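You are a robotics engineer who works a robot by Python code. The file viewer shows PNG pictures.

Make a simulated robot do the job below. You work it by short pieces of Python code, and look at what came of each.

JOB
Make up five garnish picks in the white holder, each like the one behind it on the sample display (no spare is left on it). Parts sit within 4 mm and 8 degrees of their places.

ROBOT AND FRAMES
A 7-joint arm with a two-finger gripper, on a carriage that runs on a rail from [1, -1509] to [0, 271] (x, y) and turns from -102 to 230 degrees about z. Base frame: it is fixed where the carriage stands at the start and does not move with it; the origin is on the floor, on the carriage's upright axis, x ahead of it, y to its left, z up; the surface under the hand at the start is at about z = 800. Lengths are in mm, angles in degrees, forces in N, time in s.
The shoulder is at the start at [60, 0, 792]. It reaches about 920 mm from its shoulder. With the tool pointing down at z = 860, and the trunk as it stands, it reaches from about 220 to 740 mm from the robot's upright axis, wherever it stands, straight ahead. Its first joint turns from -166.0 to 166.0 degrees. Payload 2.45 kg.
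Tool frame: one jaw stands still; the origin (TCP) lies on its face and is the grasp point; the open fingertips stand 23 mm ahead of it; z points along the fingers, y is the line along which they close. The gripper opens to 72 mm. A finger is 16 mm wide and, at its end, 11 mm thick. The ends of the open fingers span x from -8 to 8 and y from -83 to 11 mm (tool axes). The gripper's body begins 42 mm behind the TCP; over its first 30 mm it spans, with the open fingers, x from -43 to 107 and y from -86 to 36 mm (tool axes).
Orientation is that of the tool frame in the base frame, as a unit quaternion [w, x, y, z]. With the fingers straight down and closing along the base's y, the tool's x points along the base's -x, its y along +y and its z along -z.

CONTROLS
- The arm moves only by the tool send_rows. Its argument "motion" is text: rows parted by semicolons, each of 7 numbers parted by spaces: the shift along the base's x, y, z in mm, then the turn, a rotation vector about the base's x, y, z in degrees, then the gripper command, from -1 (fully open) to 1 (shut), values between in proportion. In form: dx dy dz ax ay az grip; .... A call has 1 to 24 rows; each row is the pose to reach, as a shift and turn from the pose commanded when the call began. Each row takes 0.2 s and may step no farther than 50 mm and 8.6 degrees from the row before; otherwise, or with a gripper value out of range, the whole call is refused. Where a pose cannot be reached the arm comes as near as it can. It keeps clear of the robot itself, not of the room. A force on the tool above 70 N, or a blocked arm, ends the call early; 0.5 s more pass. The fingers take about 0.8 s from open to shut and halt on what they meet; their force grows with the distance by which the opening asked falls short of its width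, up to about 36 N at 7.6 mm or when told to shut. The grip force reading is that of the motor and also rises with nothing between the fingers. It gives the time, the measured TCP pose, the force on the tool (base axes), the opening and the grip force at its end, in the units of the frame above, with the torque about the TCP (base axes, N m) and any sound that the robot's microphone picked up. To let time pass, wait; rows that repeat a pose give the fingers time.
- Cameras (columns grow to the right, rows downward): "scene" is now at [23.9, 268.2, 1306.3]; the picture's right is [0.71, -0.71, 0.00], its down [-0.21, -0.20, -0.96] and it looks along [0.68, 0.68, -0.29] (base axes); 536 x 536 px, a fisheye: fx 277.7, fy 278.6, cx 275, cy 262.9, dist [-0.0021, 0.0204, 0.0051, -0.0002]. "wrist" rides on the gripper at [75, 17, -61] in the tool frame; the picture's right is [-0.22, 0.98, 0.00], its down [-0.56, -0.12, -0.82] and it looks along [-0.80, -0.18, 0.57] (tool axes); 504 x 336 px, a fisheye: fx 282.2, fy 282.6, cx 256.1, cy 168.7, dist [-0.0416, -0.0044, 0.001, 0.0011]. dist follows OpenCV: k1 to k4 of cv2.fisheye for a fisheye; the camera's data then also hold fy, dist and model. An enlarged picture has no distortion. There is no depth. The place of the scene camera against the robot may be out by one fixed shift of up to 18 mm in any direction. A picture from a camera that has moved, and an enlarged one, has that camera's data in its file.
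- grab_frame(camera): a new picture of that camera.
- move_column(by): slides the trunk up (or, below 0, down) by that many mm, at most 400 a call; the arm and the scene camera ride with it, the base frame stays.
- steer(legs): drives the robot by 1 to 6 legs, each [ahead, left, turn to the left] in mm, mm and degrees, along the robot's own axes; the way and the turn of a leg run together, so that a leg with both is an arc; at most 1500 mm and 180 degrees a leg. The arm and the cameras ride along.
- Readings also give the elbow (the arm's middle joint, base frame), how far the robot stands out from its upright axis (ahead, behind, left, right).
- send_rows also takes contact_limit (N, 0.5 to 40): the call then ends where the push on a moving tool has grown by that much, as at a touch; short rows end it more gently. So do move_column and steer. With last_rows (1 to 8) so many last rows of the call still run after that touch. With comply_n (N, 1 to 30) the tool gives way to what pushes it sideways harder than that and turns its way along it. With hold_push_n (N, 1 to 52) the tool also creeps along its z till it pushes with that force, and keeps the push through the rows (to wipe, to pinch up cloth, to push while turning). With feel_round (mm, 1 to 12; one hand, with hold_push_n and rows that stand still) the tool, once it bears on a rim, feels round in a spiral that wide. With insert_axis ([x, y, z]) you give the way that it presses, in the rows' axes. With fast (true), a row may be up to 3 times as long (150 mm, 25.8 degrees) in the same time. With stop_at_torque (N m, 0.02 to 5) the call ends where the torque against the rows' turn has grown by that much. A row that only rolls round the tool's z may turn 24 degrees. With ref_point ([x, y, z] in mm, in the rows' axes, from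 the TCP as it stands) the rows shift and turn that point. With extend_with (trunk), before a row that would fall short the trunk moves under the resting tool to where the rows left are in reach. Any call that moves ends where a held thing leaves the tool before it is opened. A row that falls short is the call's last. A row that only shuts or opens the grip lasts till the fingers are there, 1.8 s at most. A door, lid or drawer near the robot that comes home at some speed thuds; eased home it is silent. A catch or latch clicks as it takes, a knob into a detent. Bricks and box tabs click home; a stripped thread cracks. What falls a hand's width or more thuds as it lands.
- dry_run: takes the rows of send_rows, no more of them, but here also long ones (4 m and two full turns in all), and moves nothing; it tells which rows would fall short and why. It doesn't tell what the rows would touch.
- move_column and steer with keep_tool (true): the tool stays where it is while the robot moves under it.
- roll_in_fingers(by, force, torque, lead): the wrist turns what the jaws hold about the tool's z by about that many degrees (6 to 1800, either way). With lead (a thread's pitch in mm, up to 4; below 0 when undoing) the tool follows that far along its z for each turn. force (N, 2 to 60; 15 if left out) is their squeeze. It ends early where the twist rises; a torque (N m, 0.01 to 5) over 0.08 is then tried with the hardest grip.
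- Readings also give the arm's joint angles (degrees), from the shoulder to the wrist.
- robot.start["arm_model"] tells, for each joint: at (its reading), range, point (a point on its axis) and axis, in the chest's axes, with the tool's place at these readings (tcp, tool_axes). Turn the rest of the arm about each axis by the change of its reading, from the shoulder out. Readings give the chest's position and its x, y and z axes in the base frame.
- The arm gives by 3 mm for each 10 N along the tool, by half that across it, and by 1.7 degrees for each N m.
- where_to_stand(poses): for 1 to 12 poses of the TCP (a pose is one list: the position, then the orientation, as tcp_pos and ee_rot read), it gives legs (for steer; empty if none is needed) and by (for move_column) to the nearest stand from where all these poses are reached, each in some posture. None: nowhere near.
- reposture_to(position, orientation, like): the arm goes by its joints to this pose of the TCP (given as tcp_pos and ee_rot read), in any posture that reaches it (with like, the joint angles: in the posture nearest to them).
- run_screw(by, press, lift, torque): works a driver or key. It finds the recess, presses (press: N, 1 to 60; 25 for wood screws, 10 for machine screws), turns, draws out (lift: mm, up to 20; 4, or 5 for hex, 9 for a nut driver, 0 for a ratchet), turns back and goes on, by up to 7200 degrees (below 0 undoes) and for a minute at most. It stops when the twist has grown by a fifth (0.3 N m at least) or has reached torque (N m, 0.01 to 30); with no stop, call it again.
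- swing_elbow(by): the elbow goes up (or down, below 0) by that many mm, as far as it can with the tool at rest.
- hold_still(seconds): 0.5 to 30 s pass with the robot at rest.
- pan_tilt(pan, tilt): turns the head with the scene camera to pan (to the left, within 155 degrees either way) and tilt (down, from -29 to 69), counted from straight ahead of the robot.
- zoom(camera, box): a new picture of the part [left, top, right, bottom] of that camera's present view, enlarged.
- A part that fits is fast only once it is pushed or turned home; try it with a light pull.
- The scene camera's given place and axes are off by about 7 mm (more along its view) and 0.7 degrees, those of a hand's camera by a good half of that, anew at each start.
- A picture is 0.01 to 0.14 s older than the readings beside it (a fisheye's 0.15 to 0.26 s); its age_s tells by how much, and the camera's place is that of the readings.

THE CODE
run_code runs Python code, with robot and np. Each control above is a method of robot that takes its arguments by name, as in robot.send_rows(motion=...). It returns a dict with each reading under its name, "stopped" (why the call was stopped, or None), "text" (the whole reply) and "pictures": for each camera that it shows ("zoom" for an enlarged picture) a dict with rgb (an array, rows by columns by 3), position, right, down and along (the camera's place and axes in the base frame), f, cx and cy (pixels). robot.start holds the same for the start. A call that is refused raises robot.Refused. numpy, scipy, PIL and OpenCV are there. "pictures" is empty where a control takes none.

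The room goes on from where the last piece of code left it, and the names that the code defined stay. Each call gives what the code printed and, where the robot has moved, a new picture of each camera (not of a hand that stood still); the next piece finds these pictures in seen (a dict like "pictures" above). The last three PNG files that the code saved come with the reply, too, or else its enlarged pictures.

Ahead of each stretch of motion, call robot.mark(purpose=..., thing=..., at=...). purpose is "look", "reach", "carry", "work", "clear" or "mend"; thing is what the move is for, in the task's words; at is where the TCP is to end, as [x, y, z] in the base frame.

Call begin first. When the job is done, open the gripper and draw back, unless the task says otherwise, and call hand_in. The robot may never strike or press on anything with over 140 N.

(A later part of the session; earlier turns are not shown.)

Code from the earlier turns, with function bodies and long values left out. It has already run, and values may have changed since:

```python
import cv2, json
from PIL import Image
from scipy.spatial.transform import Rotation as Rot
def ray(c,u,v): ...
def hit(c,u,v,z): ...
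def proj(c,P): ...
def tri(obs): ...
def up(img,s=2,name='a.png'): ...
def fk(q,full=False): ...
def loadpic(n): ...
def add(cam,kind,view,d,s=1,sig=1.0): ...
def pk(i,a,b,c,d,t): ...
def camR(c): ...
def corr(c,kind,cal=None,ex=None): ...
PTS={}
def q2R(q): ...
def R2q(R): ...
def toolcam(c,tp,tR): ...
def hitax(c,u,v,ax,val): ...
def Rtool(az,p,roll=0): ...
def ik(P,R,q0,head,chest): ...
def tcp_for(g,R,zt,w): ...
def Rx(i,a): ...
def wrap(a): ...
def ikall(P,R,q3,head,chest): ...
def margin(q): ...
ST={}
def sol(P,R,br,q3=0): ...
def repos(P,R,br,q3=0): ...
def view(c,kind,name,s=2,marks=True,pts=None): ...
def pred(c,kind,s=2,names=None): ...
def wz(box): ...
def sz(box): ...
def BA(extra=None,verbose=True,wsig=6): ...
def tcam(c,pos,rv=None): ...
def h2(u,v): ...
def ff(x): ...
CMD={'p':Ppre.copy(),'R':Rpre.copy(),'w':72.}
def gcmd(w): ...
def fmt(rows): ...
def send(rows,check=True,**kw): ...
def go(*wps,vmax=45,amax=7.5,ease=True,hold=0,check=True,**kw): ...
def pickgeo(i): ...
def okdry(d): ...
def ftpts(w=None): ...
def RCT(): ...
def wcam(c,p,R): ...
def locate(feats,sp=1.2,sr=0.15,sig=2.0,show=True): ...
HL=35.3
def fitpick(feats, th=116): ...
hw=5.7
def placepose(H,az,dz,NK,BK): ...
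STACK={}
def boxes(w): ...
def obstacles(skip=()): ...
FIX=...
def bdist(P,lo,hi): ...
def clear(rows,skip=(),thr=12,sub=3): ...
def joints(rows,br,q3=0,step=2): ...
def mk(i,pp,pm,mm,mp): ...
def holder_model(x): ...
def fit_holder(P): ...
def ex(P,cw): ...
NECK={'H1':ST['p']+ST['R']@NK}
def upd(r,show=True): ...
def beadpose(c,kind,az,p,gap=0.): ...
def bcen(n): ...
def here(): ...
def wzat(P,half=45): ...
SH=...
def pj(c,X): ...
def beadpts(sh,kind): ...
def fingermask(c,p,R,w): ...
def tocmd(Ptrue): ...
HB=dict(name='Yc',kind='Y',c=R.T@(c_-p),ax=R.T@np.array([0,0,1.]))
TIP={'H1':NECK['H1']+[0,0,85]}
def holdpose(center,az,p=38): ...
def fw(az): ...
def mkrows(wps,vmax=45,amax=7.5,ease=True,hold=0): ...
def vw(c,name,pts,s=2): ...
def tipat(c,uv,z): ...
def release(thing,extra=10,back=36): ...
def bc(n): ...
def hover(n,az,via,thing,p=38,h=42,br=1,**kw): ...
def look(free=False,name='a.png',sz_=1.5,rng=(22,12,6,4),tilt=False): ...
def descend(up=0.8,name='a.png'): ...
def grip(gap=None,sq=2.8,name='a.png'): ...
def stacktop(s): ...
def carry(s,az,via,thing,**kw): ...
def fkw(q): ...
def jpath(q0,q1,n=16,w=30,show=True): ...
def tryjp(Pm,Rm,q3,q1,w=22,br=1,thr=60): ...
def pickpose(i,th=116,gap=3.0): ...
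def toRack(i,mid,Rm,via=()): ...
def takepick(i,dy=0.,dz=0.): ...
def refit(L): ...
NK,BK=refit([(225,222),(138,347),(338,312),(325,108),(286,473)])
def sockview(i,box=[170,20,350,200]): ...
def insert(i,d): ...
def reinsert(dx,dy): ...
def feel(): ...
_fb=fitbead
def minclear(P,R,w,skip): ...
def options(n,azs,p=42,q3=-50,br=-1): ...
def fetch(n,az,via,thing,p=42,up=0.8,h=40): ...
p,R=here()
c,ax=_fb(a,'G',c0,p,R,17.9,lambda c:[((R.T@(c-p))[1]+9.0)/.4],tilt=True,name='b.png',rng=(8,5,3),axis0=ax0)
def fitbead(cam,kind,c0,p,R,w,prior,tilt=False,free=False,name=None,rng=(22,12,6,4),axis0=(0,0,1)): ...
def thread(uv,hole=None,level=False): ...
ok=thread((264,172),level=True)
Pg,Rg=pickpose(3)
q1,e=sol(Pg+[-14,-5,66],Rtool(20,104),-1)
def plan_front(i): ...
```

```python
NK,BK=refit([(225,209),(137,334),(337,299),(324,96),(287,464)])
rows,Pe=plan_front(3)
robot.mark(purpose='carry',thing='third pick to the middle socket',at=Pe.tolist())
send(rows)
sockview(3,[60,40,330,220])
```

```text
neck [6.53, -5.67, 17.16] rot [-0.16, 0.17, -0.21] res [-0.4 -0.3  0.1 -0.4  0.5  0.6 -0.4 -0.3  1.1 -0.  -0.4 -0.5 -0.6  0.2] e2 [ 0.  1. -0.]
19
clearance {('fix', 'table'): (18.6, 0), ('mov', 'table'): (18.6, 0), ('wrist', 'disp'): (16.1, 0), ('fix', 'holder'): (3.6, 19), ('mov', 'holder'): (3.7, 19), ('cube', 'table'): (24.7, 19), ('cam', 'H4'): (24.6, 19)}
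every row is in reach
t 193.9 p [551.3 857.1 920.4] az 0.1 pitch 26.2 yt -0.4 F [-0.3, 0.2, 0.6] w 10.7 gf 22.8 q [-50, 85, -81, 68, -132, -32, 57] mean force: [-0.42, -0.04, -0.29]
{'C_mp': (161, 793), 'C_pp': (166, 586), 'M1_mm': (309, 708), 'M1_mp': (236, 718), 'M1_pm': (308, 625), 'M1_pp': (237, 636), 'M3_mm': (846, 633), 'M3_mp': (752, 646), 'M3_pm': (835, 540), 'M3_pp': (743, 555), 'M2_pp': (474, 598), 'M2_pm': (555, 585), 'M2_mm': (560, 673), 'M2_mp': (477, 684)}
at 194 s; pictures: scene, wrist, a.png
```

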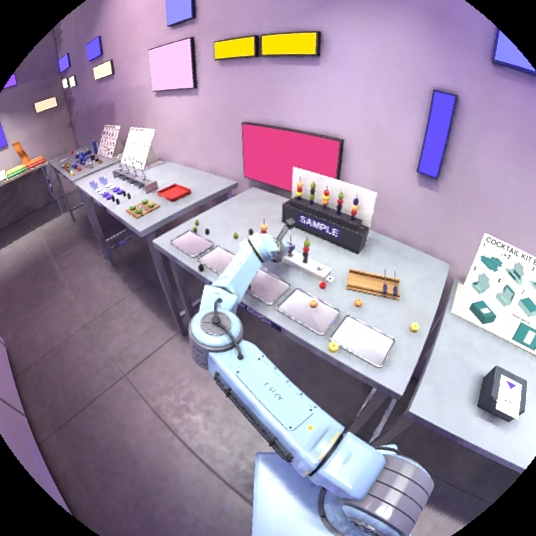

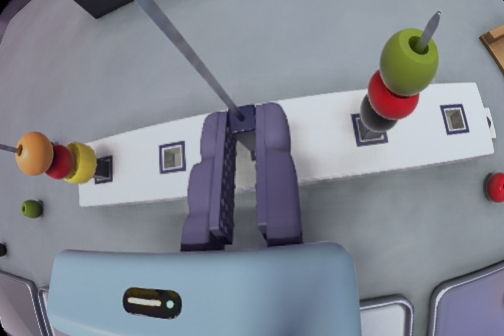

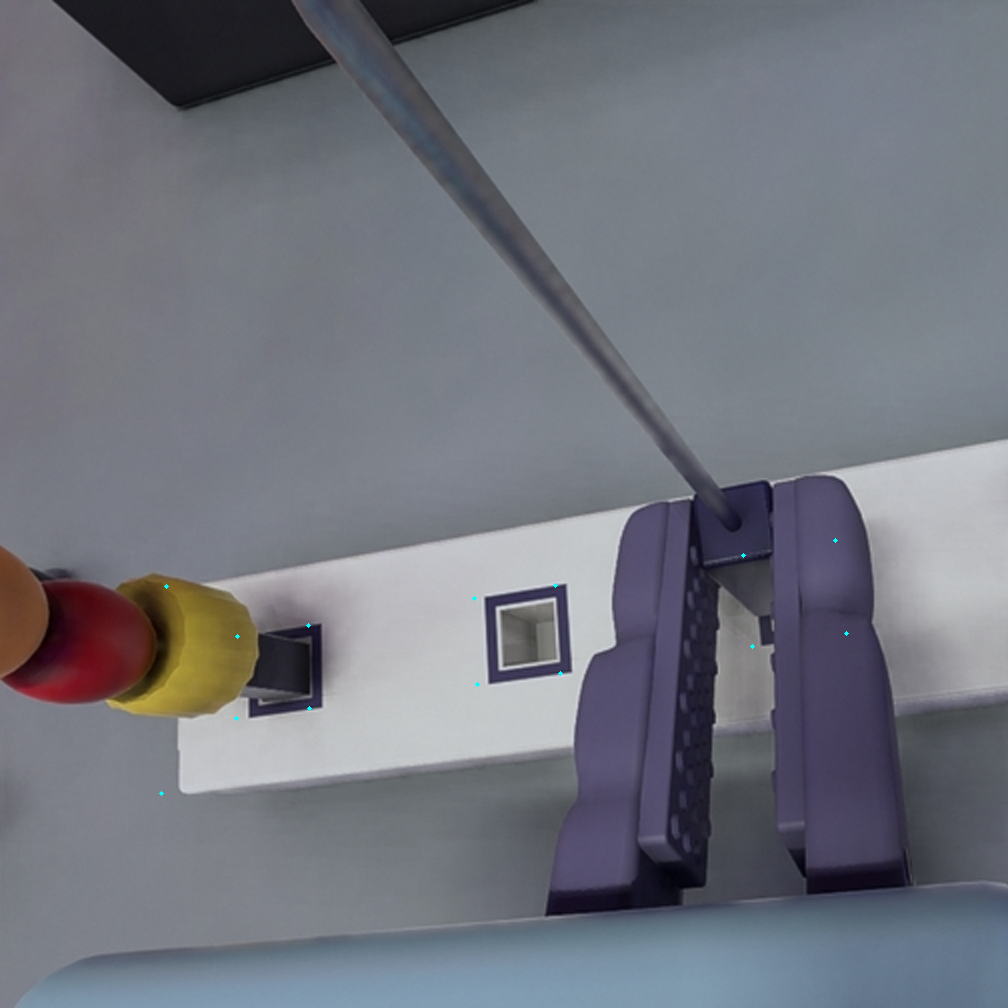

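```python
def insert(i,d):
    s='H%d'%i;p,R=locate([(HB['pic'],d)],sp=1.5,sig=1.2);e=p+R@(NK-HL*BK[:,2])-PTS[s];print('butt-socket',e.round(2).tolist())
    P0=CMD['p']-e;R0=CMD['R']
    send([(P0+[0,0,z],R0,4) for z in (6,4,3,3,3)],check=False)
    a=wz([215,115,299,199]);HB['pic']=a;im=cv2.resize(np.ascontiguousarray(a['rgb'][100:380,60:340]),None,fx=2,fy=2,interpolation=cv2.INTER_CUBIC);Image.fromarray(im).save('a.png')
    cc=wcam(a,*here());p,R=here();print('pred',{n:((proj(cc,PTS[n])+.5)*2-.5-[120,200]).round().tolist() for n in PTS if n.startswith('M%d'%i)},'butt',((proj(cc,p+R@(NK+BK@[hw,-hw,-HL]))+.5)*2-.5-[120,200]).round())
insert(3,dict(M2_pp=(485,597),M2_pm=(567,584),M2_mm=(572,672),M2_mp=(489,684),M1_pm=(321,624),M1_mm=(322,707),M1_mp=(249,717),M3_mp=(762,645)))
```

```text
true-cmd [-0.17, 2.69, 1.4] rot [0.14, 0.07, 0.02] res [ 0.2  0.3 -0.4  0.3 -0.3 -0.   0.1 -0.3 -0.2 -0.  -0.3 -0.2 -0.  -0.2
  0.3  0.2]
butt-socket [-0.22, 2.79, 10.4]
t 195.0 p [551.9 853.1 913.3] az -0.1 pitch 26.4 yt -0.3 F [-0.4, -0.1, -0.6] w 10.7 gf 23.2 q [-51, 86, -80, 69, -132, -31, 56] mean force: [-0.23, -0.19, 0.02]
pred {'M3_mm': [581.0, 298.0], 'M3_mp': [174.0, 356.0], 'M3_pm': [534.0, -106.0], 'M3_pp': [136.0, -40.0]} butt [291. 243.]
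at 195 s; pictures: scene, wrist, a.png
```

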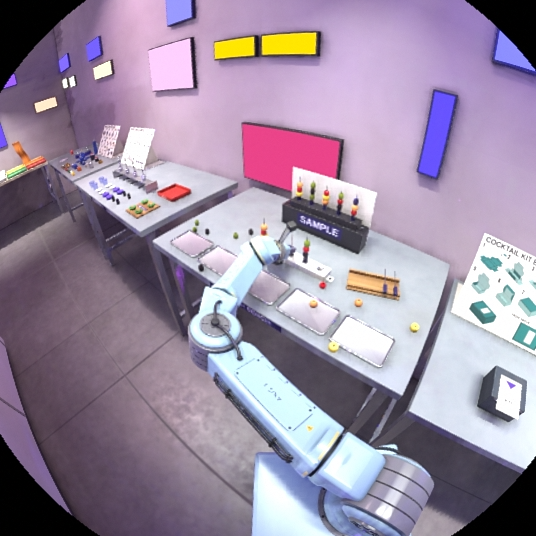

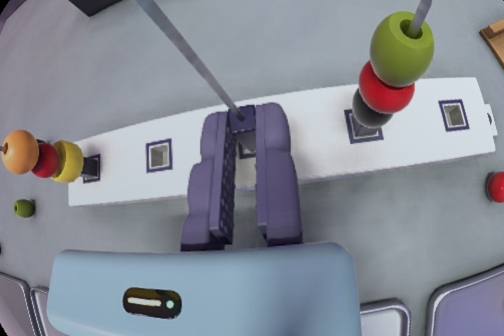

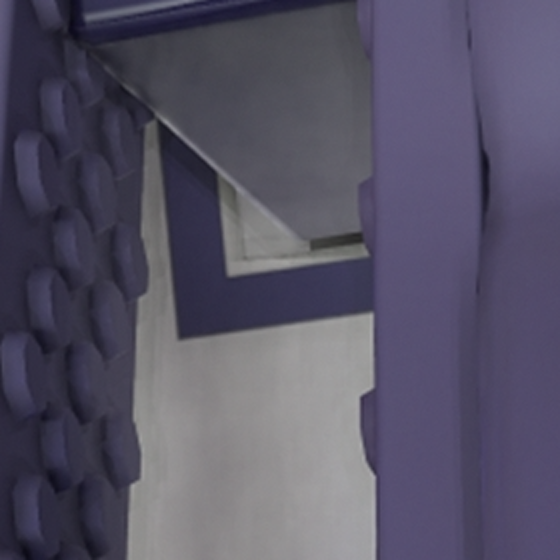

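```python
def reinsert(dx,dy):
    P0=CMD['p']+[dx,dy,0];R0=CMD['R']
    r=send([(P0+[0,0,z],R0,4) for z in (0,0,-2,-4,-7,-10,-13,-16,-18.5,-20.5,-22)],contact_limit=4,check=False)
    n=ST['p']+ST['R']@NK;print('neck',n,'torque',r['ft_torque']);a=wz([190,70,310,190]);vw(a,'a.png',[],s=1)
    return n[2]<896.5
ok=reinsert(0.5,2.9)
if not ok and (ST['p']+ST['R']@NK)[2]>905:
    robot.mark(purpose='work',thing='third pick into its socket',at=Pe.tolist());ok=feel()
print(ok)
```

```text
t 196.4 p [552.2 856.1 910.9] az -0.1 pitch 26.4 yt -0.3 F [-0.3, 1.2, 0.4] w 10.7 gf 22.8 q [-50, 86, -81, 68, -131, -32, 57] stopped in row 4: the force on the tool changed by as much as was aske
neck [570.5 861.8 909.2] torque [0.0, 0.0, -0.01]
t 200.3 p [550.3 855.4 896.7] az 0.0 pitch 25.4 yt -0.7 F [0.2, -0.2, 0.8] w 10.7 gf 22.8 q [-51, 88, -82, 69, -131, -30, 58] mean force: [0.03, -0.33, 2.17] the tool went since the first touch: [-1.0, -0.3, -15.4] stopped in row 2: it sank and bears again, or is held from two sides; 
['chest axes: [[0.7945, 0.6072, 0.0001], [-0.6072, 0.7945, 0.0], [0.0, 0.0, 1.0]]', 'head pan, tilt: [0.1, 40.1]', 'stopped in row 2: it sank and bears again, or is held from two sides; the commanded pose is now the measured one']
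neck [568.6 861.1 895.3] torque [0.01, 0.0, 0.0]
True
at 200 s; pictures: scene, wrist, a.png
```

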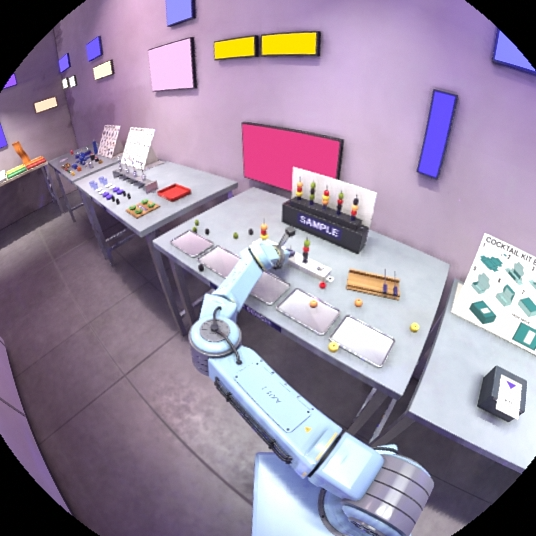

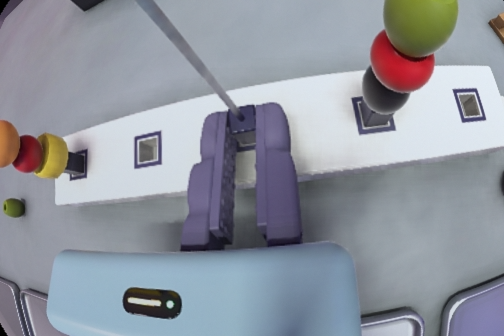

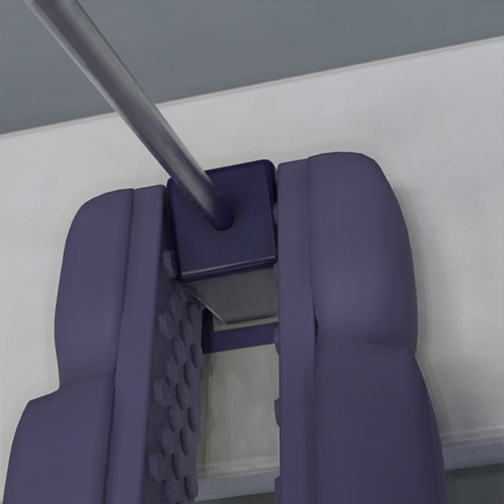

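```python
NECK['H3']=np.array([569.6,861.2,894.0]);TIP['H3']=NECK['H3']+[0,0,84.5];STACK['H3']=[]
release('third pick',extra=11,back=38)
FIX.pop('trays')
for i in range(5):
    y0=416+180.2*i;y1=y0+166
    FIX['rimL%d'%i]=([354,y0,840],[359,y1,860.6]);FIX['rimR%d'%i]=([461,y0,840],[466,y1,860.6]);FIX['rimN%d'%i]=([354,y0,840],[466,y0+5,860.6]);FIX['rimF%d'%i]=([354,y1-5,840],[466,y1,860.6])
print(PTS['Ot'],PTS['Rt'],PTS['Oc'],PTS['Rb'])
options('Ot',(0,20,40),p=40,q3=-70);options('Rt',(0,15,30),p=40,q3=-70);options('Yb',(-10,10,30),p=40,q3=-50)
for az in (0,8,16):
    for k,z in (('O',904.7),('Y',924)):
        P,R_=beadpose([569.6,861.2,z],k,az,40);print(az,k,minclear(P,R_,36,('H3',)),sol(P,R_,-1,-70)[0].round(0))
```

```text
t 201.7 p [513.4 848.9 914.9] az 0.1 pitch 25.4 yt -0.8 F [-0.7, 0.2, -1.1] w 21.8 gf 0.0 q [-57, 86, -81, 77, -130, -28, 55]
[433.5 680.1 875.5] [369.5 883.8 872.8] [522.8 572.1 872.1] [521.8 701.1 868.9]
Ot 0 (11.0, 'cube/rimL1') [121, -60, -19, -36] 0
Ot 20 (10.4, 'fix/rimR1') [128, -25, -42, -74] 0
Ot 40 (4.1, 'fix/rimR1') [129, -18, -68, -84] 0
Rt 0 (5.8, 'fix/rimL2') [85, -137, -37, 65] 0
Rt 15 (3.8, 'mov/rimL2') [94, -110, -23, 20] 0
Rt 30 (0.0, 'mov/rimL2') [100, -62, -27, -36] 0
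Yb -10 (21.2, 'cube/rimN0') [136, 2, -44, -117] 0
Yb 10 (23.8, 'block/rimR0') [136, -12, -64, -116] 0
Yb 30 (22.9, 'block/rimN0') [132, -25, -79, -118] 0
0 O (12.5, 'cam/H4') [ -45.   77.  -70.   64. -131.  -40.   52.]
0 Y (22.4, 'fix/H4b') [ -45.   75.  -70.   64. -132.  -42.   52.]
8 O (10.6, 'cam/H4') [ -46.   76.  -70.   70. -119.  -33.   30.]
8 Y (21.5, 'block/H4') [ -45.   74.  -70.   69. -121.  -34.   31.]
16 O (9.6, 'block/H4b') [ -46.   75.  -70.   74. -101.  -30.    5.]
16 Y (13.5, 'block/H4') [ -45.   73.  -70.   73. -104.  -31.    7.]
at 202 s; pictures: scene, wrist
```

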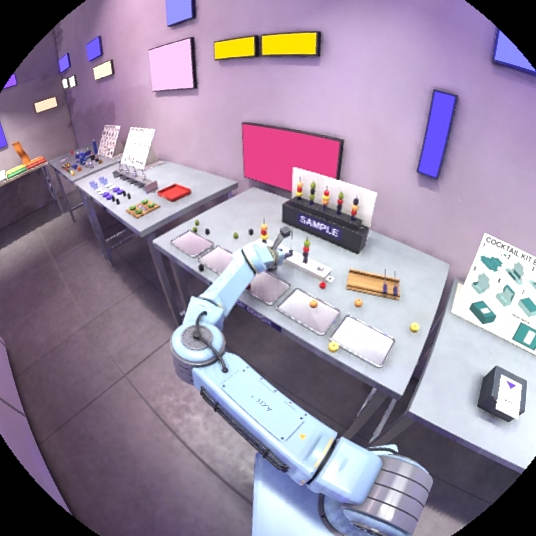

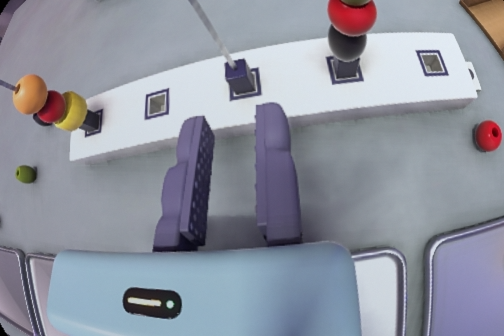

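```python
BZ={'Ot':3.8,'Rt':3.8}
if fetch('Ot',12,[([470,800,960],5,34)],'orange melon ball for the middle pick',p=40):
    carry('H3',3,[([450,720,990],10,40),([495,835,1015],4,40)],'orange melon ball onto the middle pick',vmax=40)
```

```text
clearance {('cube', 'rimL1'): (10.4, 12)}
t 203.9 p [426.2 661.9 916.6] az 12.0 pitch 39.9 yt -0.1 F [-0.6, -1.1, -0.4] w 34.2 gf 0.1 q [-45, 40, -37, 126, -148, 23, 2] mean force: [0.67, 0.11, 0.04]
fit [433.81, 679.77, 868.37] tilt [0.0, -0.0]   n 36 24 inl 1.0
 moved [ 0.4 -0.4  3.5] tool [-29.4 -15.9  39.6]
t 206.5 p [426.2 661.5 876.2] az 12.0 pitch 39.9 yt -0.2 F [0.0, -0.3, 0.8] w 34.2 gf 0.1 q [-39, 43, -29, 126, -150, 30, 1] mean force: [-0.15, 0.4, 0.33]
fit [433.26, 679.65, 868.4] tilt [0.0, -0.0]   n 52 24 inl 1.0
 moved [-0.6 -0.1  3.5] tool [  1.  -16.2  13.6]
t 208.3 p [425.3 667.4 874.9] az 12.0 pitch 39.9 yt -0.2 F [0.2, -0.3, 0.0] w 23.6 gf 17.6 q [-39, 44, -29, 125, -149, 30, 1] mean force: [-0.19, -0.13, 0.1]
fit [433.0, 679.84, 868.51] tilt [0.3, -0.3]   n 29 24 inl 1.0
 in hand [  1.3 -11.3  12.8] axis in tool [0.764, -0.0, -0.645] tilt 0.4
clearance {}
clearance {('cam', 'H4'): (8.3, 15)}
t 211.0 p [ 540.4  845.  1007.5] az 3.3 pitch 40.3 yt 0.0 F [-0.3, -0.2, 0.2] w 23.6 gf 17.4 q [-49, 72, -79, 68, -120, -47, 40] mean force: [0.24, 0.21, 0.1]
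predicted tip, hole [(265, 177), (222, 376)]
at 211 s; pictures: scene, wrist, b.png, a.png
```

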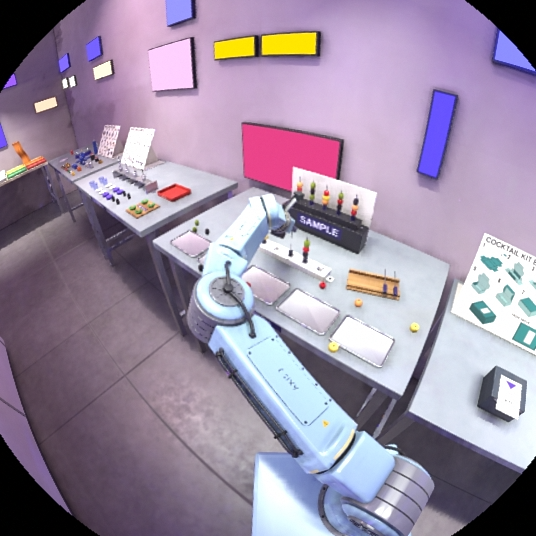

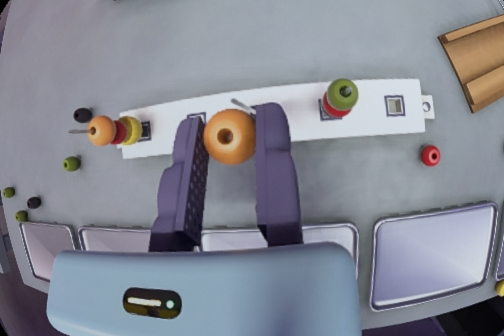

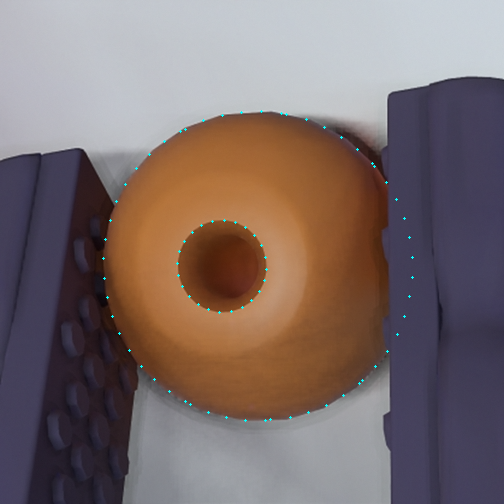

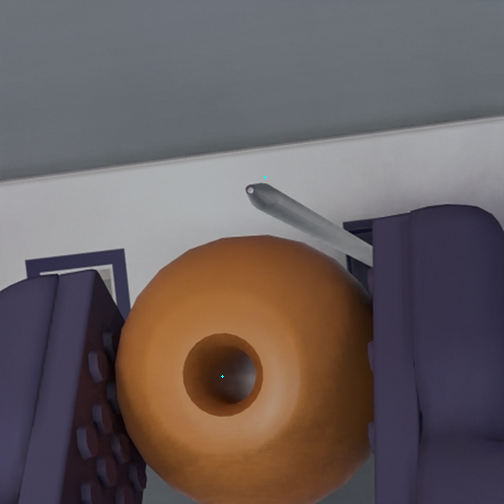

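```python
def relook(wait=0.5):
    s=HB['s'];hh=SH[HB['kind']][1]
    if wait: upd(robot.hold_still(seconds=wait))
    p,R=here();a=wzat((TIP[s]+p+R@HB['c'])/2,48);HB['pic']=a
    print('predicted tip, hole',vw(a,'a.png',[TIP[s],p+R@(HB['c']+hh*HB['ax'])],s=1),'cmd',CMD['p'])
relook()
```

```text
t 211.5 p [ 540.3  844.9 1007.5] az 3.3 pitch 40.3 yt 0.0 F [0.2, -0.1, 0.3] w 23.6 gf 17.8 q [-49, 72, -79, 68, -120, -47, 40] mean force: [-0.03, 0.05, 0.05]
predicted tip, hole [(265, 177), (222, 376)] cmd [ 537.6  848.2 1008.4]
at 212 s; pictures: scene, wrist, a.png
```

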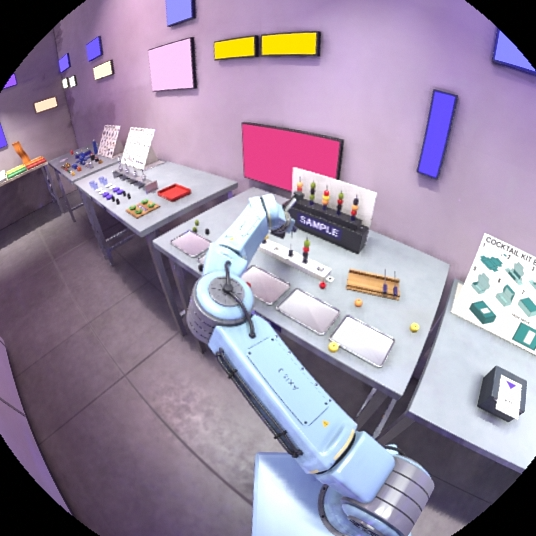

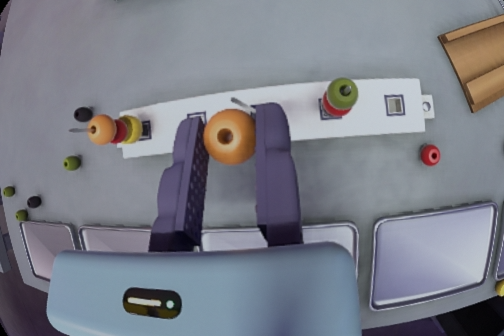

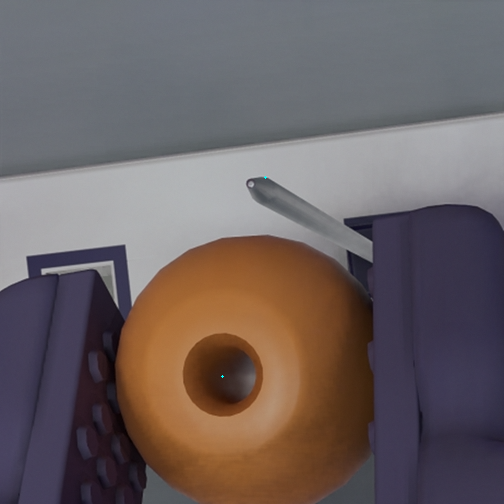

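```python
def here():
    e=ST['p']-CMD['p'];n=np.linalg.norm(e);return CMD['p']+e*(0.5 if n<1.5 else min(1,0.5+0.25*(n-1.5))),ST['R']
def thread(uv,hole=None,level=False):
    s=HB['s'];hh=SH[HB['kind']][1];a=HB['pic'];p,R=here();c=wcam(a,p,R);w=CMD['w'];R0=CMD['R']
    tip=hit(c,*uv,TIP[s][2]);print('tip',tip,'was',TIP[s]);TIP[s]=tip
    if hole is not None:
        top=p+R@(HB['c']+hh*HB['ax']);HB['c']=HB['c']+R.T@(hit(c,*hole,top[2])-top)
    if level:
        dR=Rot.align_vectors([[0,0,1]],[R@HB['ax']])[0].as_matrix();R=dR@R;R0=dR@R0
    b=HB['c']-hh*HB['ax'];d=tip-(p+R@b);P0=CMD['p']+d+(p-CMD['p'])*[.5,.5,.5]
    go((P0+[0,0,9],R0,w),(P0+[0,0,5],R0,w),vmax=11,amax=3,hold=1,check=False)
    for it in range(2):
        e=tip-(ST['p']+ST['R']@b);print(' off tip',e)
        if np.linalg.norm(e[:2])<1.5: break
        P0=P0+[e[0]*.85,e[1]*.85,0];send([(P0+[0,0,4],R0,w)]*2,check=False)
    r=send([(P0-[0,0,z],R0,w) for z in (0,3,7,12,17,min(2*hh+5,23),2*hh+3)],check=False,contact_limit=2.5)
    p,R=here();a=wzat(p+R@HB['c'],42);vw(a,'b.png',[],s=1)
    bt=ST['p']+ST['R']@b;zb=bt[2];z1=stacktop(s)+0.3
    if r['stopped'] and zb>z1+4.5: return False
    lean=NECK[s]+(TIP[s]-NECK[s])*(z1-NECK[s][2])/85-bt;lean[2]=0;lean=np.clip(lean*.7,-1.5,1.5)
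    if zb>z1+2 and not r['stopped']: r=go((CMD['p']+lean+[0,0,z1-zb],R0,w),vmax=5,ease=False,check=False,contact_limit=3)
    zb=(ST['p']+ST['R']@b)[2];print('bottom over stack',round(zb-stacktop(s),1))
    return zb-stacktop(s)<4.5
SH['O']=[12.1,11.0,5.8,3.3]
ok=thread((250.5,184),hole=(223,375))
if ok:
    release('orange melon ball');STACK['H3'].append('Ot')
    if fetch('Yb',5,[([480,780,965],3,40),([500,500,965],5,40)],'yellow piece for the middle pick',p=40):
        carry('H3',3,[([490,520,990],5,40),([485,790,1020],4,40)],'yellow piece onto the middle pick',vmax=45)
```

```text
tip [570.3 861.  978.5] was [569.6 861.2 978.5]
t 212.8 p [ 559.1  853.9 1002.2] az 3.3 pitch 40.3 yt 0.0 F [0.1, -0.2, -0.1] w 23.6 gf 17.4 q [-45, 73, -78, 62, -120, -49, 42]
 off tip [ 1.2 -4.7 -5.4]
t 213.2 p [ 559.7  848.4 1001.4] az 3.3 pitch 40.3 yt 0.0 F [-0.1, -0.9, 0.3] w 23.6 gf 17.4 q [-45, 73, -78, 63, -120, -48, 41]
 off tip [ 0.6  0.8 -4.6]
t 215.0 p [560.7 846.3 969.9] az 3.3 pitch 40.3 yt 0.0 F [-0.3, -0.2, -0.3] w 23.6 gf 17.7 q [-46, 75, -77, 65, -119, -45, 40]
t 218.2 p [559.2 848.3 915.8] az 3.3 pitch 40.3 yt 0.0 F [0.3, 0.4, 1.0] w 23.6 gf 17.4 q [-46, 80, -76, 66, -117, -40, 40] stopped in row 12: the force on the tool changed by as much as was ask
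bottom over stack 3.5
t 219.7 p [523.7 840.9 935.5] az 3.3 pitch 40.3 yt -0.1 F [-0.1, 0.0, -0.3] w 33.1 gf 0.1 q [-52, 76, -76, 74, -117, -39, 36]
clearance {}
t 224.0 p [531.8 364.2 912.1] az 4.8 pitch 39.8 yt -0.0 F [0.6, -1.1, -0.5] w 36.6 gf 0.1 q [66, 40, 47, 137, -164, 54, -56] mean force: [-0.3, 0.28, -0.48]
fit [539.24, 385.89, 858.57] tilt [0.0, -0.0]   n 42 24 inl 0.85
 moved [-0.1  1.7 -0.3] tool [-34.8 -20.3  41.5]
DRY: would fall short: row 5, 6, 7, 8, 9, 10 (row 5: joint 5 at its end (1 is at the shoulder); short by 7.0 mm and 0.0 degrees; another posture of the arm reaches the last pose; with extend_with the robot looks for a place from which the rows are in reach)
Traceback (most recent call last):
  File "code94", line 28, in <module>
    if fetch('Yb',5,[([480,780,965],3,40),([500,500,965],5,40)],'yellow piece for the middle pick',p=40):
       ~~~~~^^^^^^^^^^^^^^^^^^^^^^^^^^^^^^^^^^^^^^^^^^^^^^^^^^^^^^^^^^^^^^^^^^^^^^^^^^^^^^^^^^^^^^^^^^^^
  File "code81", line 4, in fetch
    c=descend(up=up,name='a.png');pp,R=here();g=R.T@(c-pp);r=SH[n[0]][0]
  File "code60", line 6, in descend
    send(rows,contact_limit=3);return look(name=name,sz_=2.5,rng=(14,8,4))
    ~~~~^^^^^^^^^^^^^^^^^^^^^^
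  File "code25", line 36, in send
    if not okdry(d): print('DRY:',d['text']);raise Exception('dry run')
                                             ^^^^^^^^^^^^^^^^^^^^^^^^^^
Exception: dry run
at 224 s; pictures: scene, wrist, b.png, a.png
```

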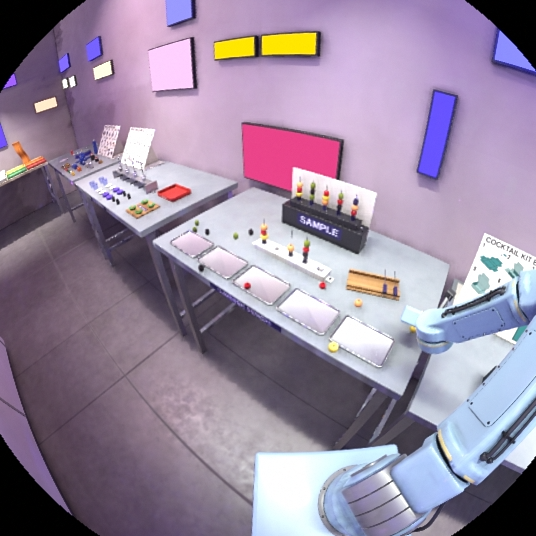

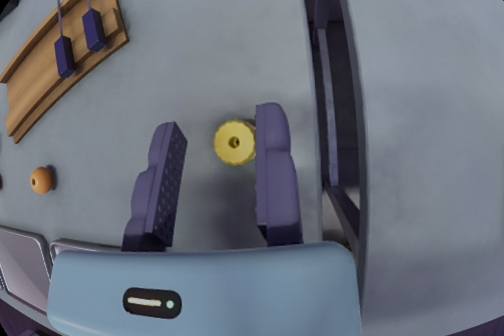

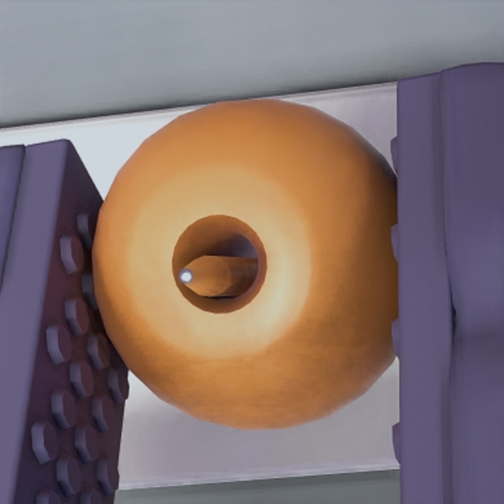

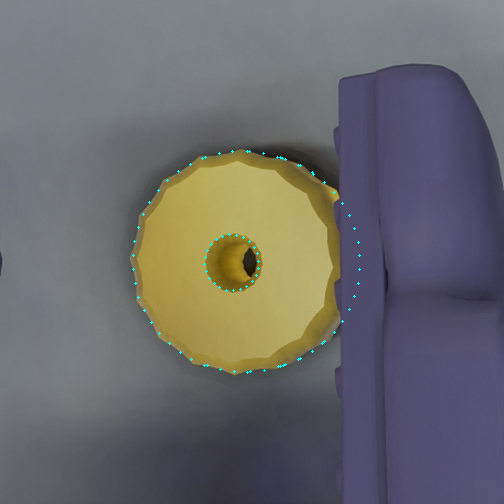

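```python
HB['az']=-20
Pb,R_=beadpose(bc('Yb'),'Y',-20,40,4.5)
go((Pb+[0,0,24],R_,36.2),vmax=10,amax=5,hold=2)
look();c=descend(up=1.0);pp,R=here();g=R.T@(c-pp)
if 0.3<-g[1]-13.1<8 and abs(g[2]-16.5)<4:
    grip(name='b.png')
    if np.degrees(np.arccos((ST['R']@HB['ax'])[2]))<4:
        carry('H3',3,[([500,520,990],-12,40),([485,790,1020],2,40)],'yellow piece onto the middle pick',vmax=45)
```

```text
t 226.1 p [523.6 371.9 893.5] az -20.4 pitch 40.1 yt 0.2 F [0.0, -0.1, 0.1] w 36.6 gf 0.0 q [52, 43, 42, 134, -145, 73, -53] mean force: [0.4, -0.2, -0.08]
fit [539.11, 384.55, 858.26] tilt [0.0, -0.0]   n 44 24 inl 0.78
 moved [-0.1 -1.3 -0.6] tool [-20.8 -17.1  30.9]
t 228.3 p [523.5 371.5 873.2] az -20.4 pitch 40.0 yt 0.0 F [0.0, -0.5, 0.1] w 36.6 gf 0.1 q [51, 46, 41, 134, -149, 76, -52] mean force: [-0.2, -0.34, -0.3]
fit [539.06, 384.94, 859.07] tilt [0.0, -0.0]   n 50 24 inl 0.69
 moved [-0.   0.4  0.2] tool [ -4.7 -17.5  17.1]
t 229.9 p [526.3 377.3 872.7] az -20.4 pitch 40.1 yt 0.2 F [0.2, 0.8, -1.1] w 24.4 gf 7.0 q [50, 46, 41, 133, -148, 76, -52] mean force: [0.18, 0.16, 0.08]
fit [539.26, 385.56, 859.07] tilt [2.9, -2.2]   n 30 24 inl 0.81
 in hand [ -4.7 -12.7  16.5] axis in tool [0.751, 0.064, -0.657] tilt 3.7
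clearance {}
clearance {}
t 233.7 p [ 540.7  846.6 1013.9] az 3.0 pitch 41.1 yt 3.7 F [0.2, -0.1, 0.2] w 24.4 gf 6.9 q [0, 58, 45, 64, -114, 84, -113] mean force: [-0.04, 0.01, -0.27]
predicted tip, hole [(260, 171), (245, 377)]
at 234 s; pictures: scene, wrist, b.png, a.png
```

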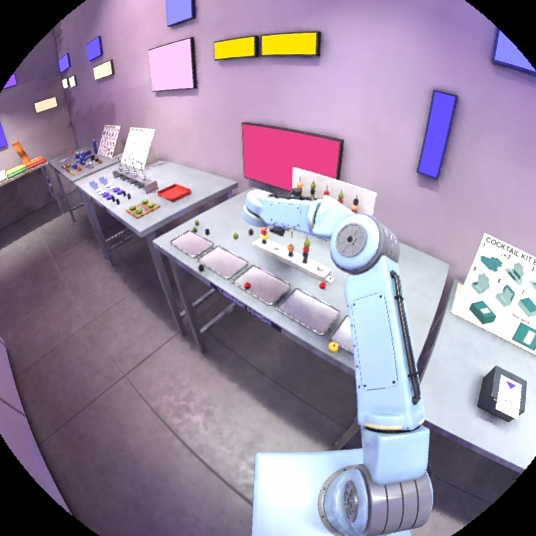

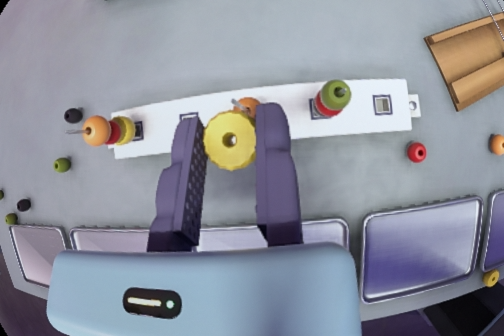

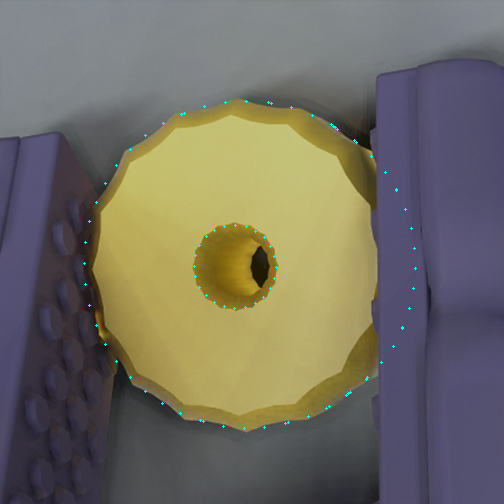

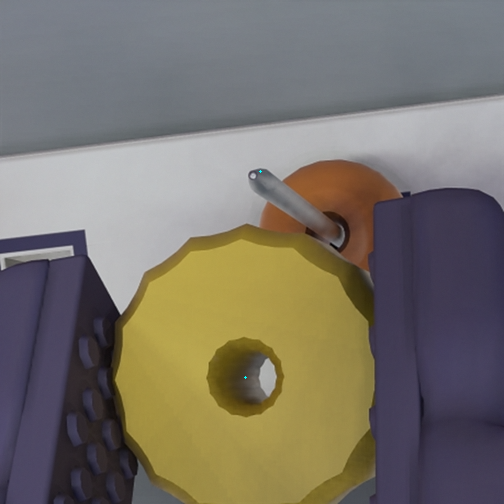

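```python
ok=thread((252.5,176))
if ok:
    release('yellow piece');STACK['H3'].append('Yb');BZ['Rt']=6.0
    if fetch('Rt',2,[([440,855,975],2,40)],'red cherry for the middle pick',p=42,up=1.0):
        carry('H3',3,[([400,865,1000],2,42)],'red cherry onto the middle pick',vmax=40)
```

```text
tip [569.9 861.8 978.5] was [570.3 861.  978.5]
t 234.9 p [ 562.1  850.7 1006.5] az 3.0 pitch 41.0 yt 3.6 F [-0.1, 0.2, -0.4] w 24.4 gf 7.2 q [0, 60, 44, 59, -114, 82, -115]
 off tip [-1.  -1.1 -4.4]
t 236.7 p [562.2 850.7 981.4] az 3.0 pitch 41.0 yt 3.6 F [0.1, -0.9, -0.1] w 24.4 gf 6.9 q [0, 62, 43, 60, -115, 80, -112]
t 238.9 p [559.2 850.  940.5] az 2.9 pitch 41.0 yt 3.6 F [0.2, -0.5, 1.0] w 24.4 gf 7.4 q [0, 64, 43, 63, -118, 79, -107]
bottom over stack 0.9
t 240.4 p [525.7 846.3 959. ] az 2.9 pitch 41.0 yt 3.6 F [0.0, -0.9, -0.5] w 34.3 gf 0.1 q [0, 60, 44, 69, -118, 82, -104]
clearance {('mov', 'rimL2'): (10.4, 11), ('fix', 'rimL2'): (10.8, 11)}
t 242.4 p [361.5 867.4 916.2] az 1.8 pitch 41.7 yt 0.1 F [-0.6, -0.1, 0.0] w 31.7 gf 0.0 q [-9, 58, 45, 86, -122, 91, -83] mean force: [0.47, 0.17, -0.13]
fit [371.82, 883.85, 863.57] tilt [-0.0, -0.0]   n 36 24 inl 1.0
 moved [ 2.3  0.1 -2. ] tool [-32.  -16.1  43.3]
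t 244.9 p [359.6 871.6 880.3] az 1.8 pitch 41.7 yt 0.1 F [0.3, -0.3, -0.2] w 31.7 gf 0.0 q [-10, 62, 44, 86, -125, 91, -80] mean force: [0.07, -0.5, 0.22]
fit [370.46, 882.77, 864.11] tilt [-0.0, -0.0]   n 41 24 inl 1.0
 moved [-1.4 -1.1 -1.5] tool [ -4.8 -11.5  19.5]
t 246.5 p [359.5 871.7 880.4] az 1.8 pitch 41.7 yt 0.1 F [0.2, 0.4, 0.2] w 19.4 gf 8.6 q [-10, 62, 44, 86, -125, 91, -80] mean force: [0.07, -0.13, 0.64]
fit [370.13, 881.49, 864.32] tilt [-0.1, -0.2]   n 26 24 inl 0.98
 in hand [-5.  -9.8 19.2] axis in tool [0.744, -0.001, -0.668] tilt 0.2
clearance {('mov', 'rimL2'): (11.6, 0)}
clearance {('mov', 'rimL2'): (11.6, 0)}
t 249.0 p [ 538.4  849.4 1015.1] az 2.9 pitch 42.1 yt 0.2 F [-0.3, -1.4, -0.3] w 19.4 gf 9.6 q [2, 57, 46, 65, -114, 81, -109] mean force: [0.37, 0.05, 0.26]
predicted tip, hole [(262, 171), (235, 378)]
at 249 s; pictures: scene, wrist, b.png, a.png
```

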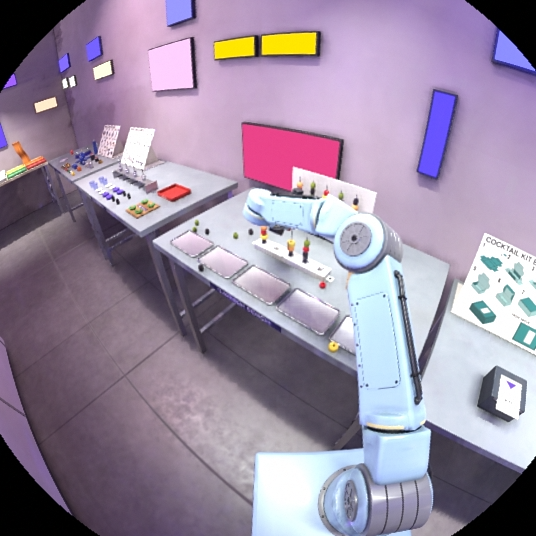

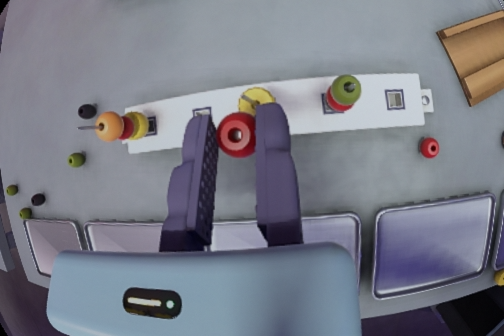

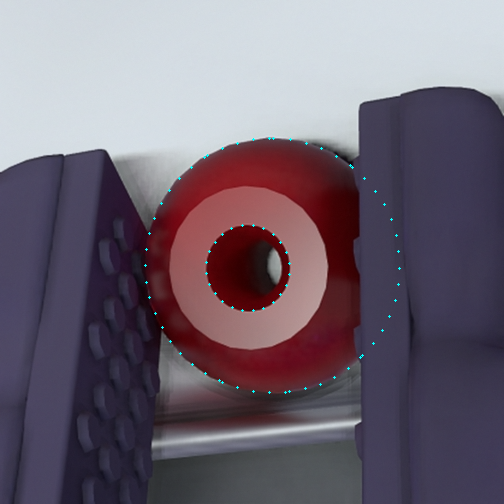

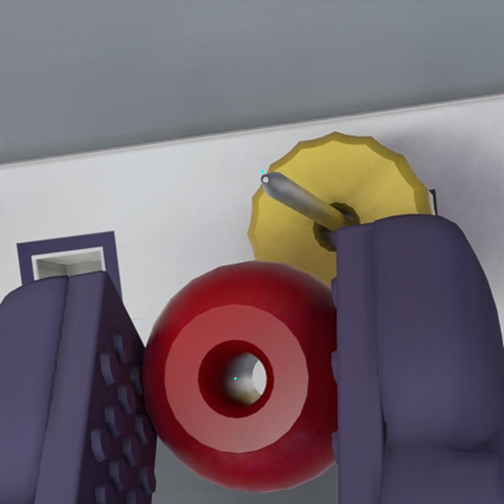

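```python
ok=thread((265,180))
if ok: release('red cherry',back=42);STACK['H3'].append('Rt')
Pg,Rg=pickpose(4);q1,e=sol(Pg+[-14,-5,66],Rtool(20,104),-1);tryjp([490,640,1020],Rtool(25,52),50,q1)
```

```text
tip [568.9 861.6 978.5] was [569.9 861.8 978.5]
t 250.1 p [ 559.3  852.7 1008.4] az 2.9 pitch 42.1 yt 0.2 F [-0.6, 0.7, 0.0] w 19.4 gf 8.9 q [1, 60, 46, 60, -113, 80, -112]
 off tip [-0.8 -1.4 -4.1]
t 250.8 p [ 558.4  851.5 1009.6] az 2.9 pitch 41.9 yt 0.0 F [-0.3, 0.1, -0.9] w 19.4 gf 8.7 q [2, 59, 46, 61, -113, 80, -111]
 off tip [ 0.1 -0.2 -5.4]
t 252.8 p [557.3 849.7 981.6] az 2.9 pitch 41.9 yt 0.0 F [0.7, 0.5, -0.1] w 19.4 gf 9.2 q [2, 61, 46, 63, -116, 79, -108]
t 254.2 p [559.8 851.1 960.3] az 2.8 pitch 42.0 yt 0.1 F [0.4, -0.2, 0.4] w 19.4 gf 8.7 q [2, 63, 45, 63, -116, 78, -106]
bottom over stack 1.6
t 255.8 p [518.9 845.8 978.8] az 3.0 pitch 41.9 yt 0.1 F [-0.4, 0.0, 0.1] w 29.4 gf 0.0 q [2, 58, 47, 72, -117, 81, -102]
from [  34.   31.   50.  113.  -93.   38. -104.] 0.0
joint path [[538, 675, 1033], [572, 697, 1041], [592, 707, 1039], [603, 701, 1024], [608, 679, 1000], [613, 639, 973], [620, 583, 954], [632, 517, 953]]
clearance {('cam', 'disp'): (35.5, 10)}
at 256 s; pictures: scene, wrist, b.png
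```

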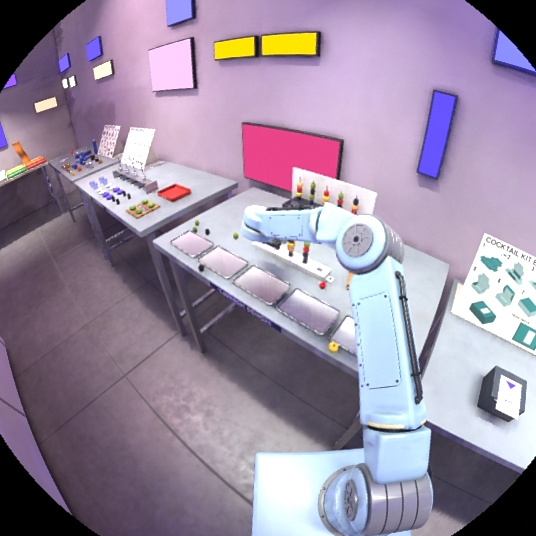

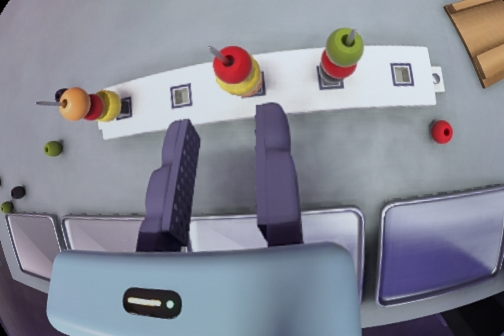

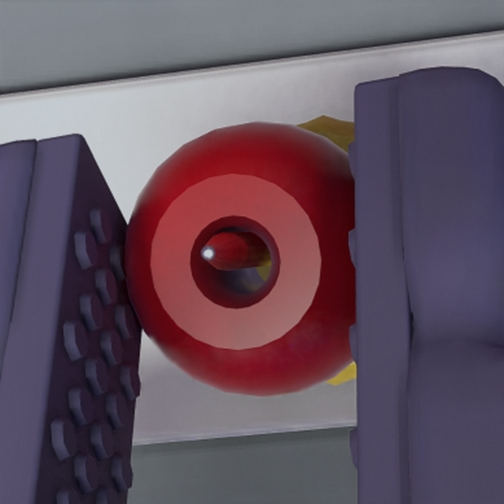

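```python
toRack(4,[490,640,1020],Rtool(25,52),via=[([490,810,1010],6,43)])
im=Image.open('a.png').crop((150,200,750,800));im.save('a.png')
```

```text
clearance {}
t 257.7 p [ 487.9  638.2 1020.5] az 24.7 pitch 51.9 yt 0.2 F [0.2, -0.6, -0.7] w 20.1 gf 0.0 q [44, 40, 68, 113, -104, 54, -108]
like [  17.   54.    0.   58. -150.  -99.   30.] 0.0
t 262.8 p [630.6 517.  953.3] az 20.3 pitch 103.6 yt -0.1 F [0.0, 0.7, 0.7] w 20.1 gf 0.1 q [16, 54, -4, 58, -147, -98, 28]
t 264.4 p [644.9 521.3 905.8] az 20.3 pitch 116.2 yt 0.0 F [1.2, 1.2, 0.1] w 20.1 gf 0.1 q [16, 69, -3, 36, -133, -126, 44] mean force: [-0.07, 0.38, 0.16]
[(276, 522), (467, 487), (435, 712), (579, 689)]
at 264 s; pictures: scene, wrist, a.png
```

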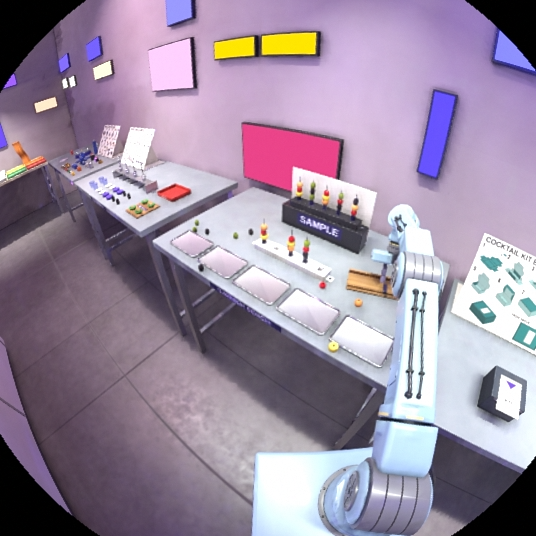

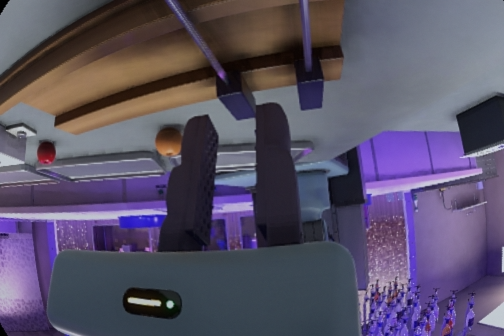

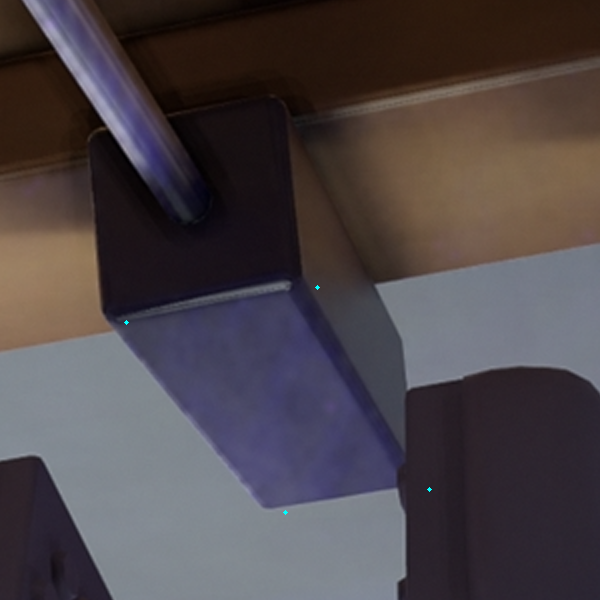

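```python
takepick(4,dy=-1.1,dz=0.2)
```

```text
t 265.9 p [644.9 523.7 888.1] az 20.3 pitch 116.2 yt 0.0 F [-0.5, 0.1, 1.0] w 20.1 gf 0.1 q [16, 70, -4, 37, -134, -123, 41]
t 267.3 p [643.7 525.1 888.2] az 20.3 pitch 116.2 yt 0.0 F [0.2, 0.5, -0.5] w 11.1 gf 24.7 q [16, 70, -4, 36, -134, -124, 42] mean force: [0.01, 0.1, 0.09]
first pick was [(228, 213), (135, 332), (343, 299), (322, 93), (283, 465)]
at 267 s; pictures: scene, wrist, a.png
```

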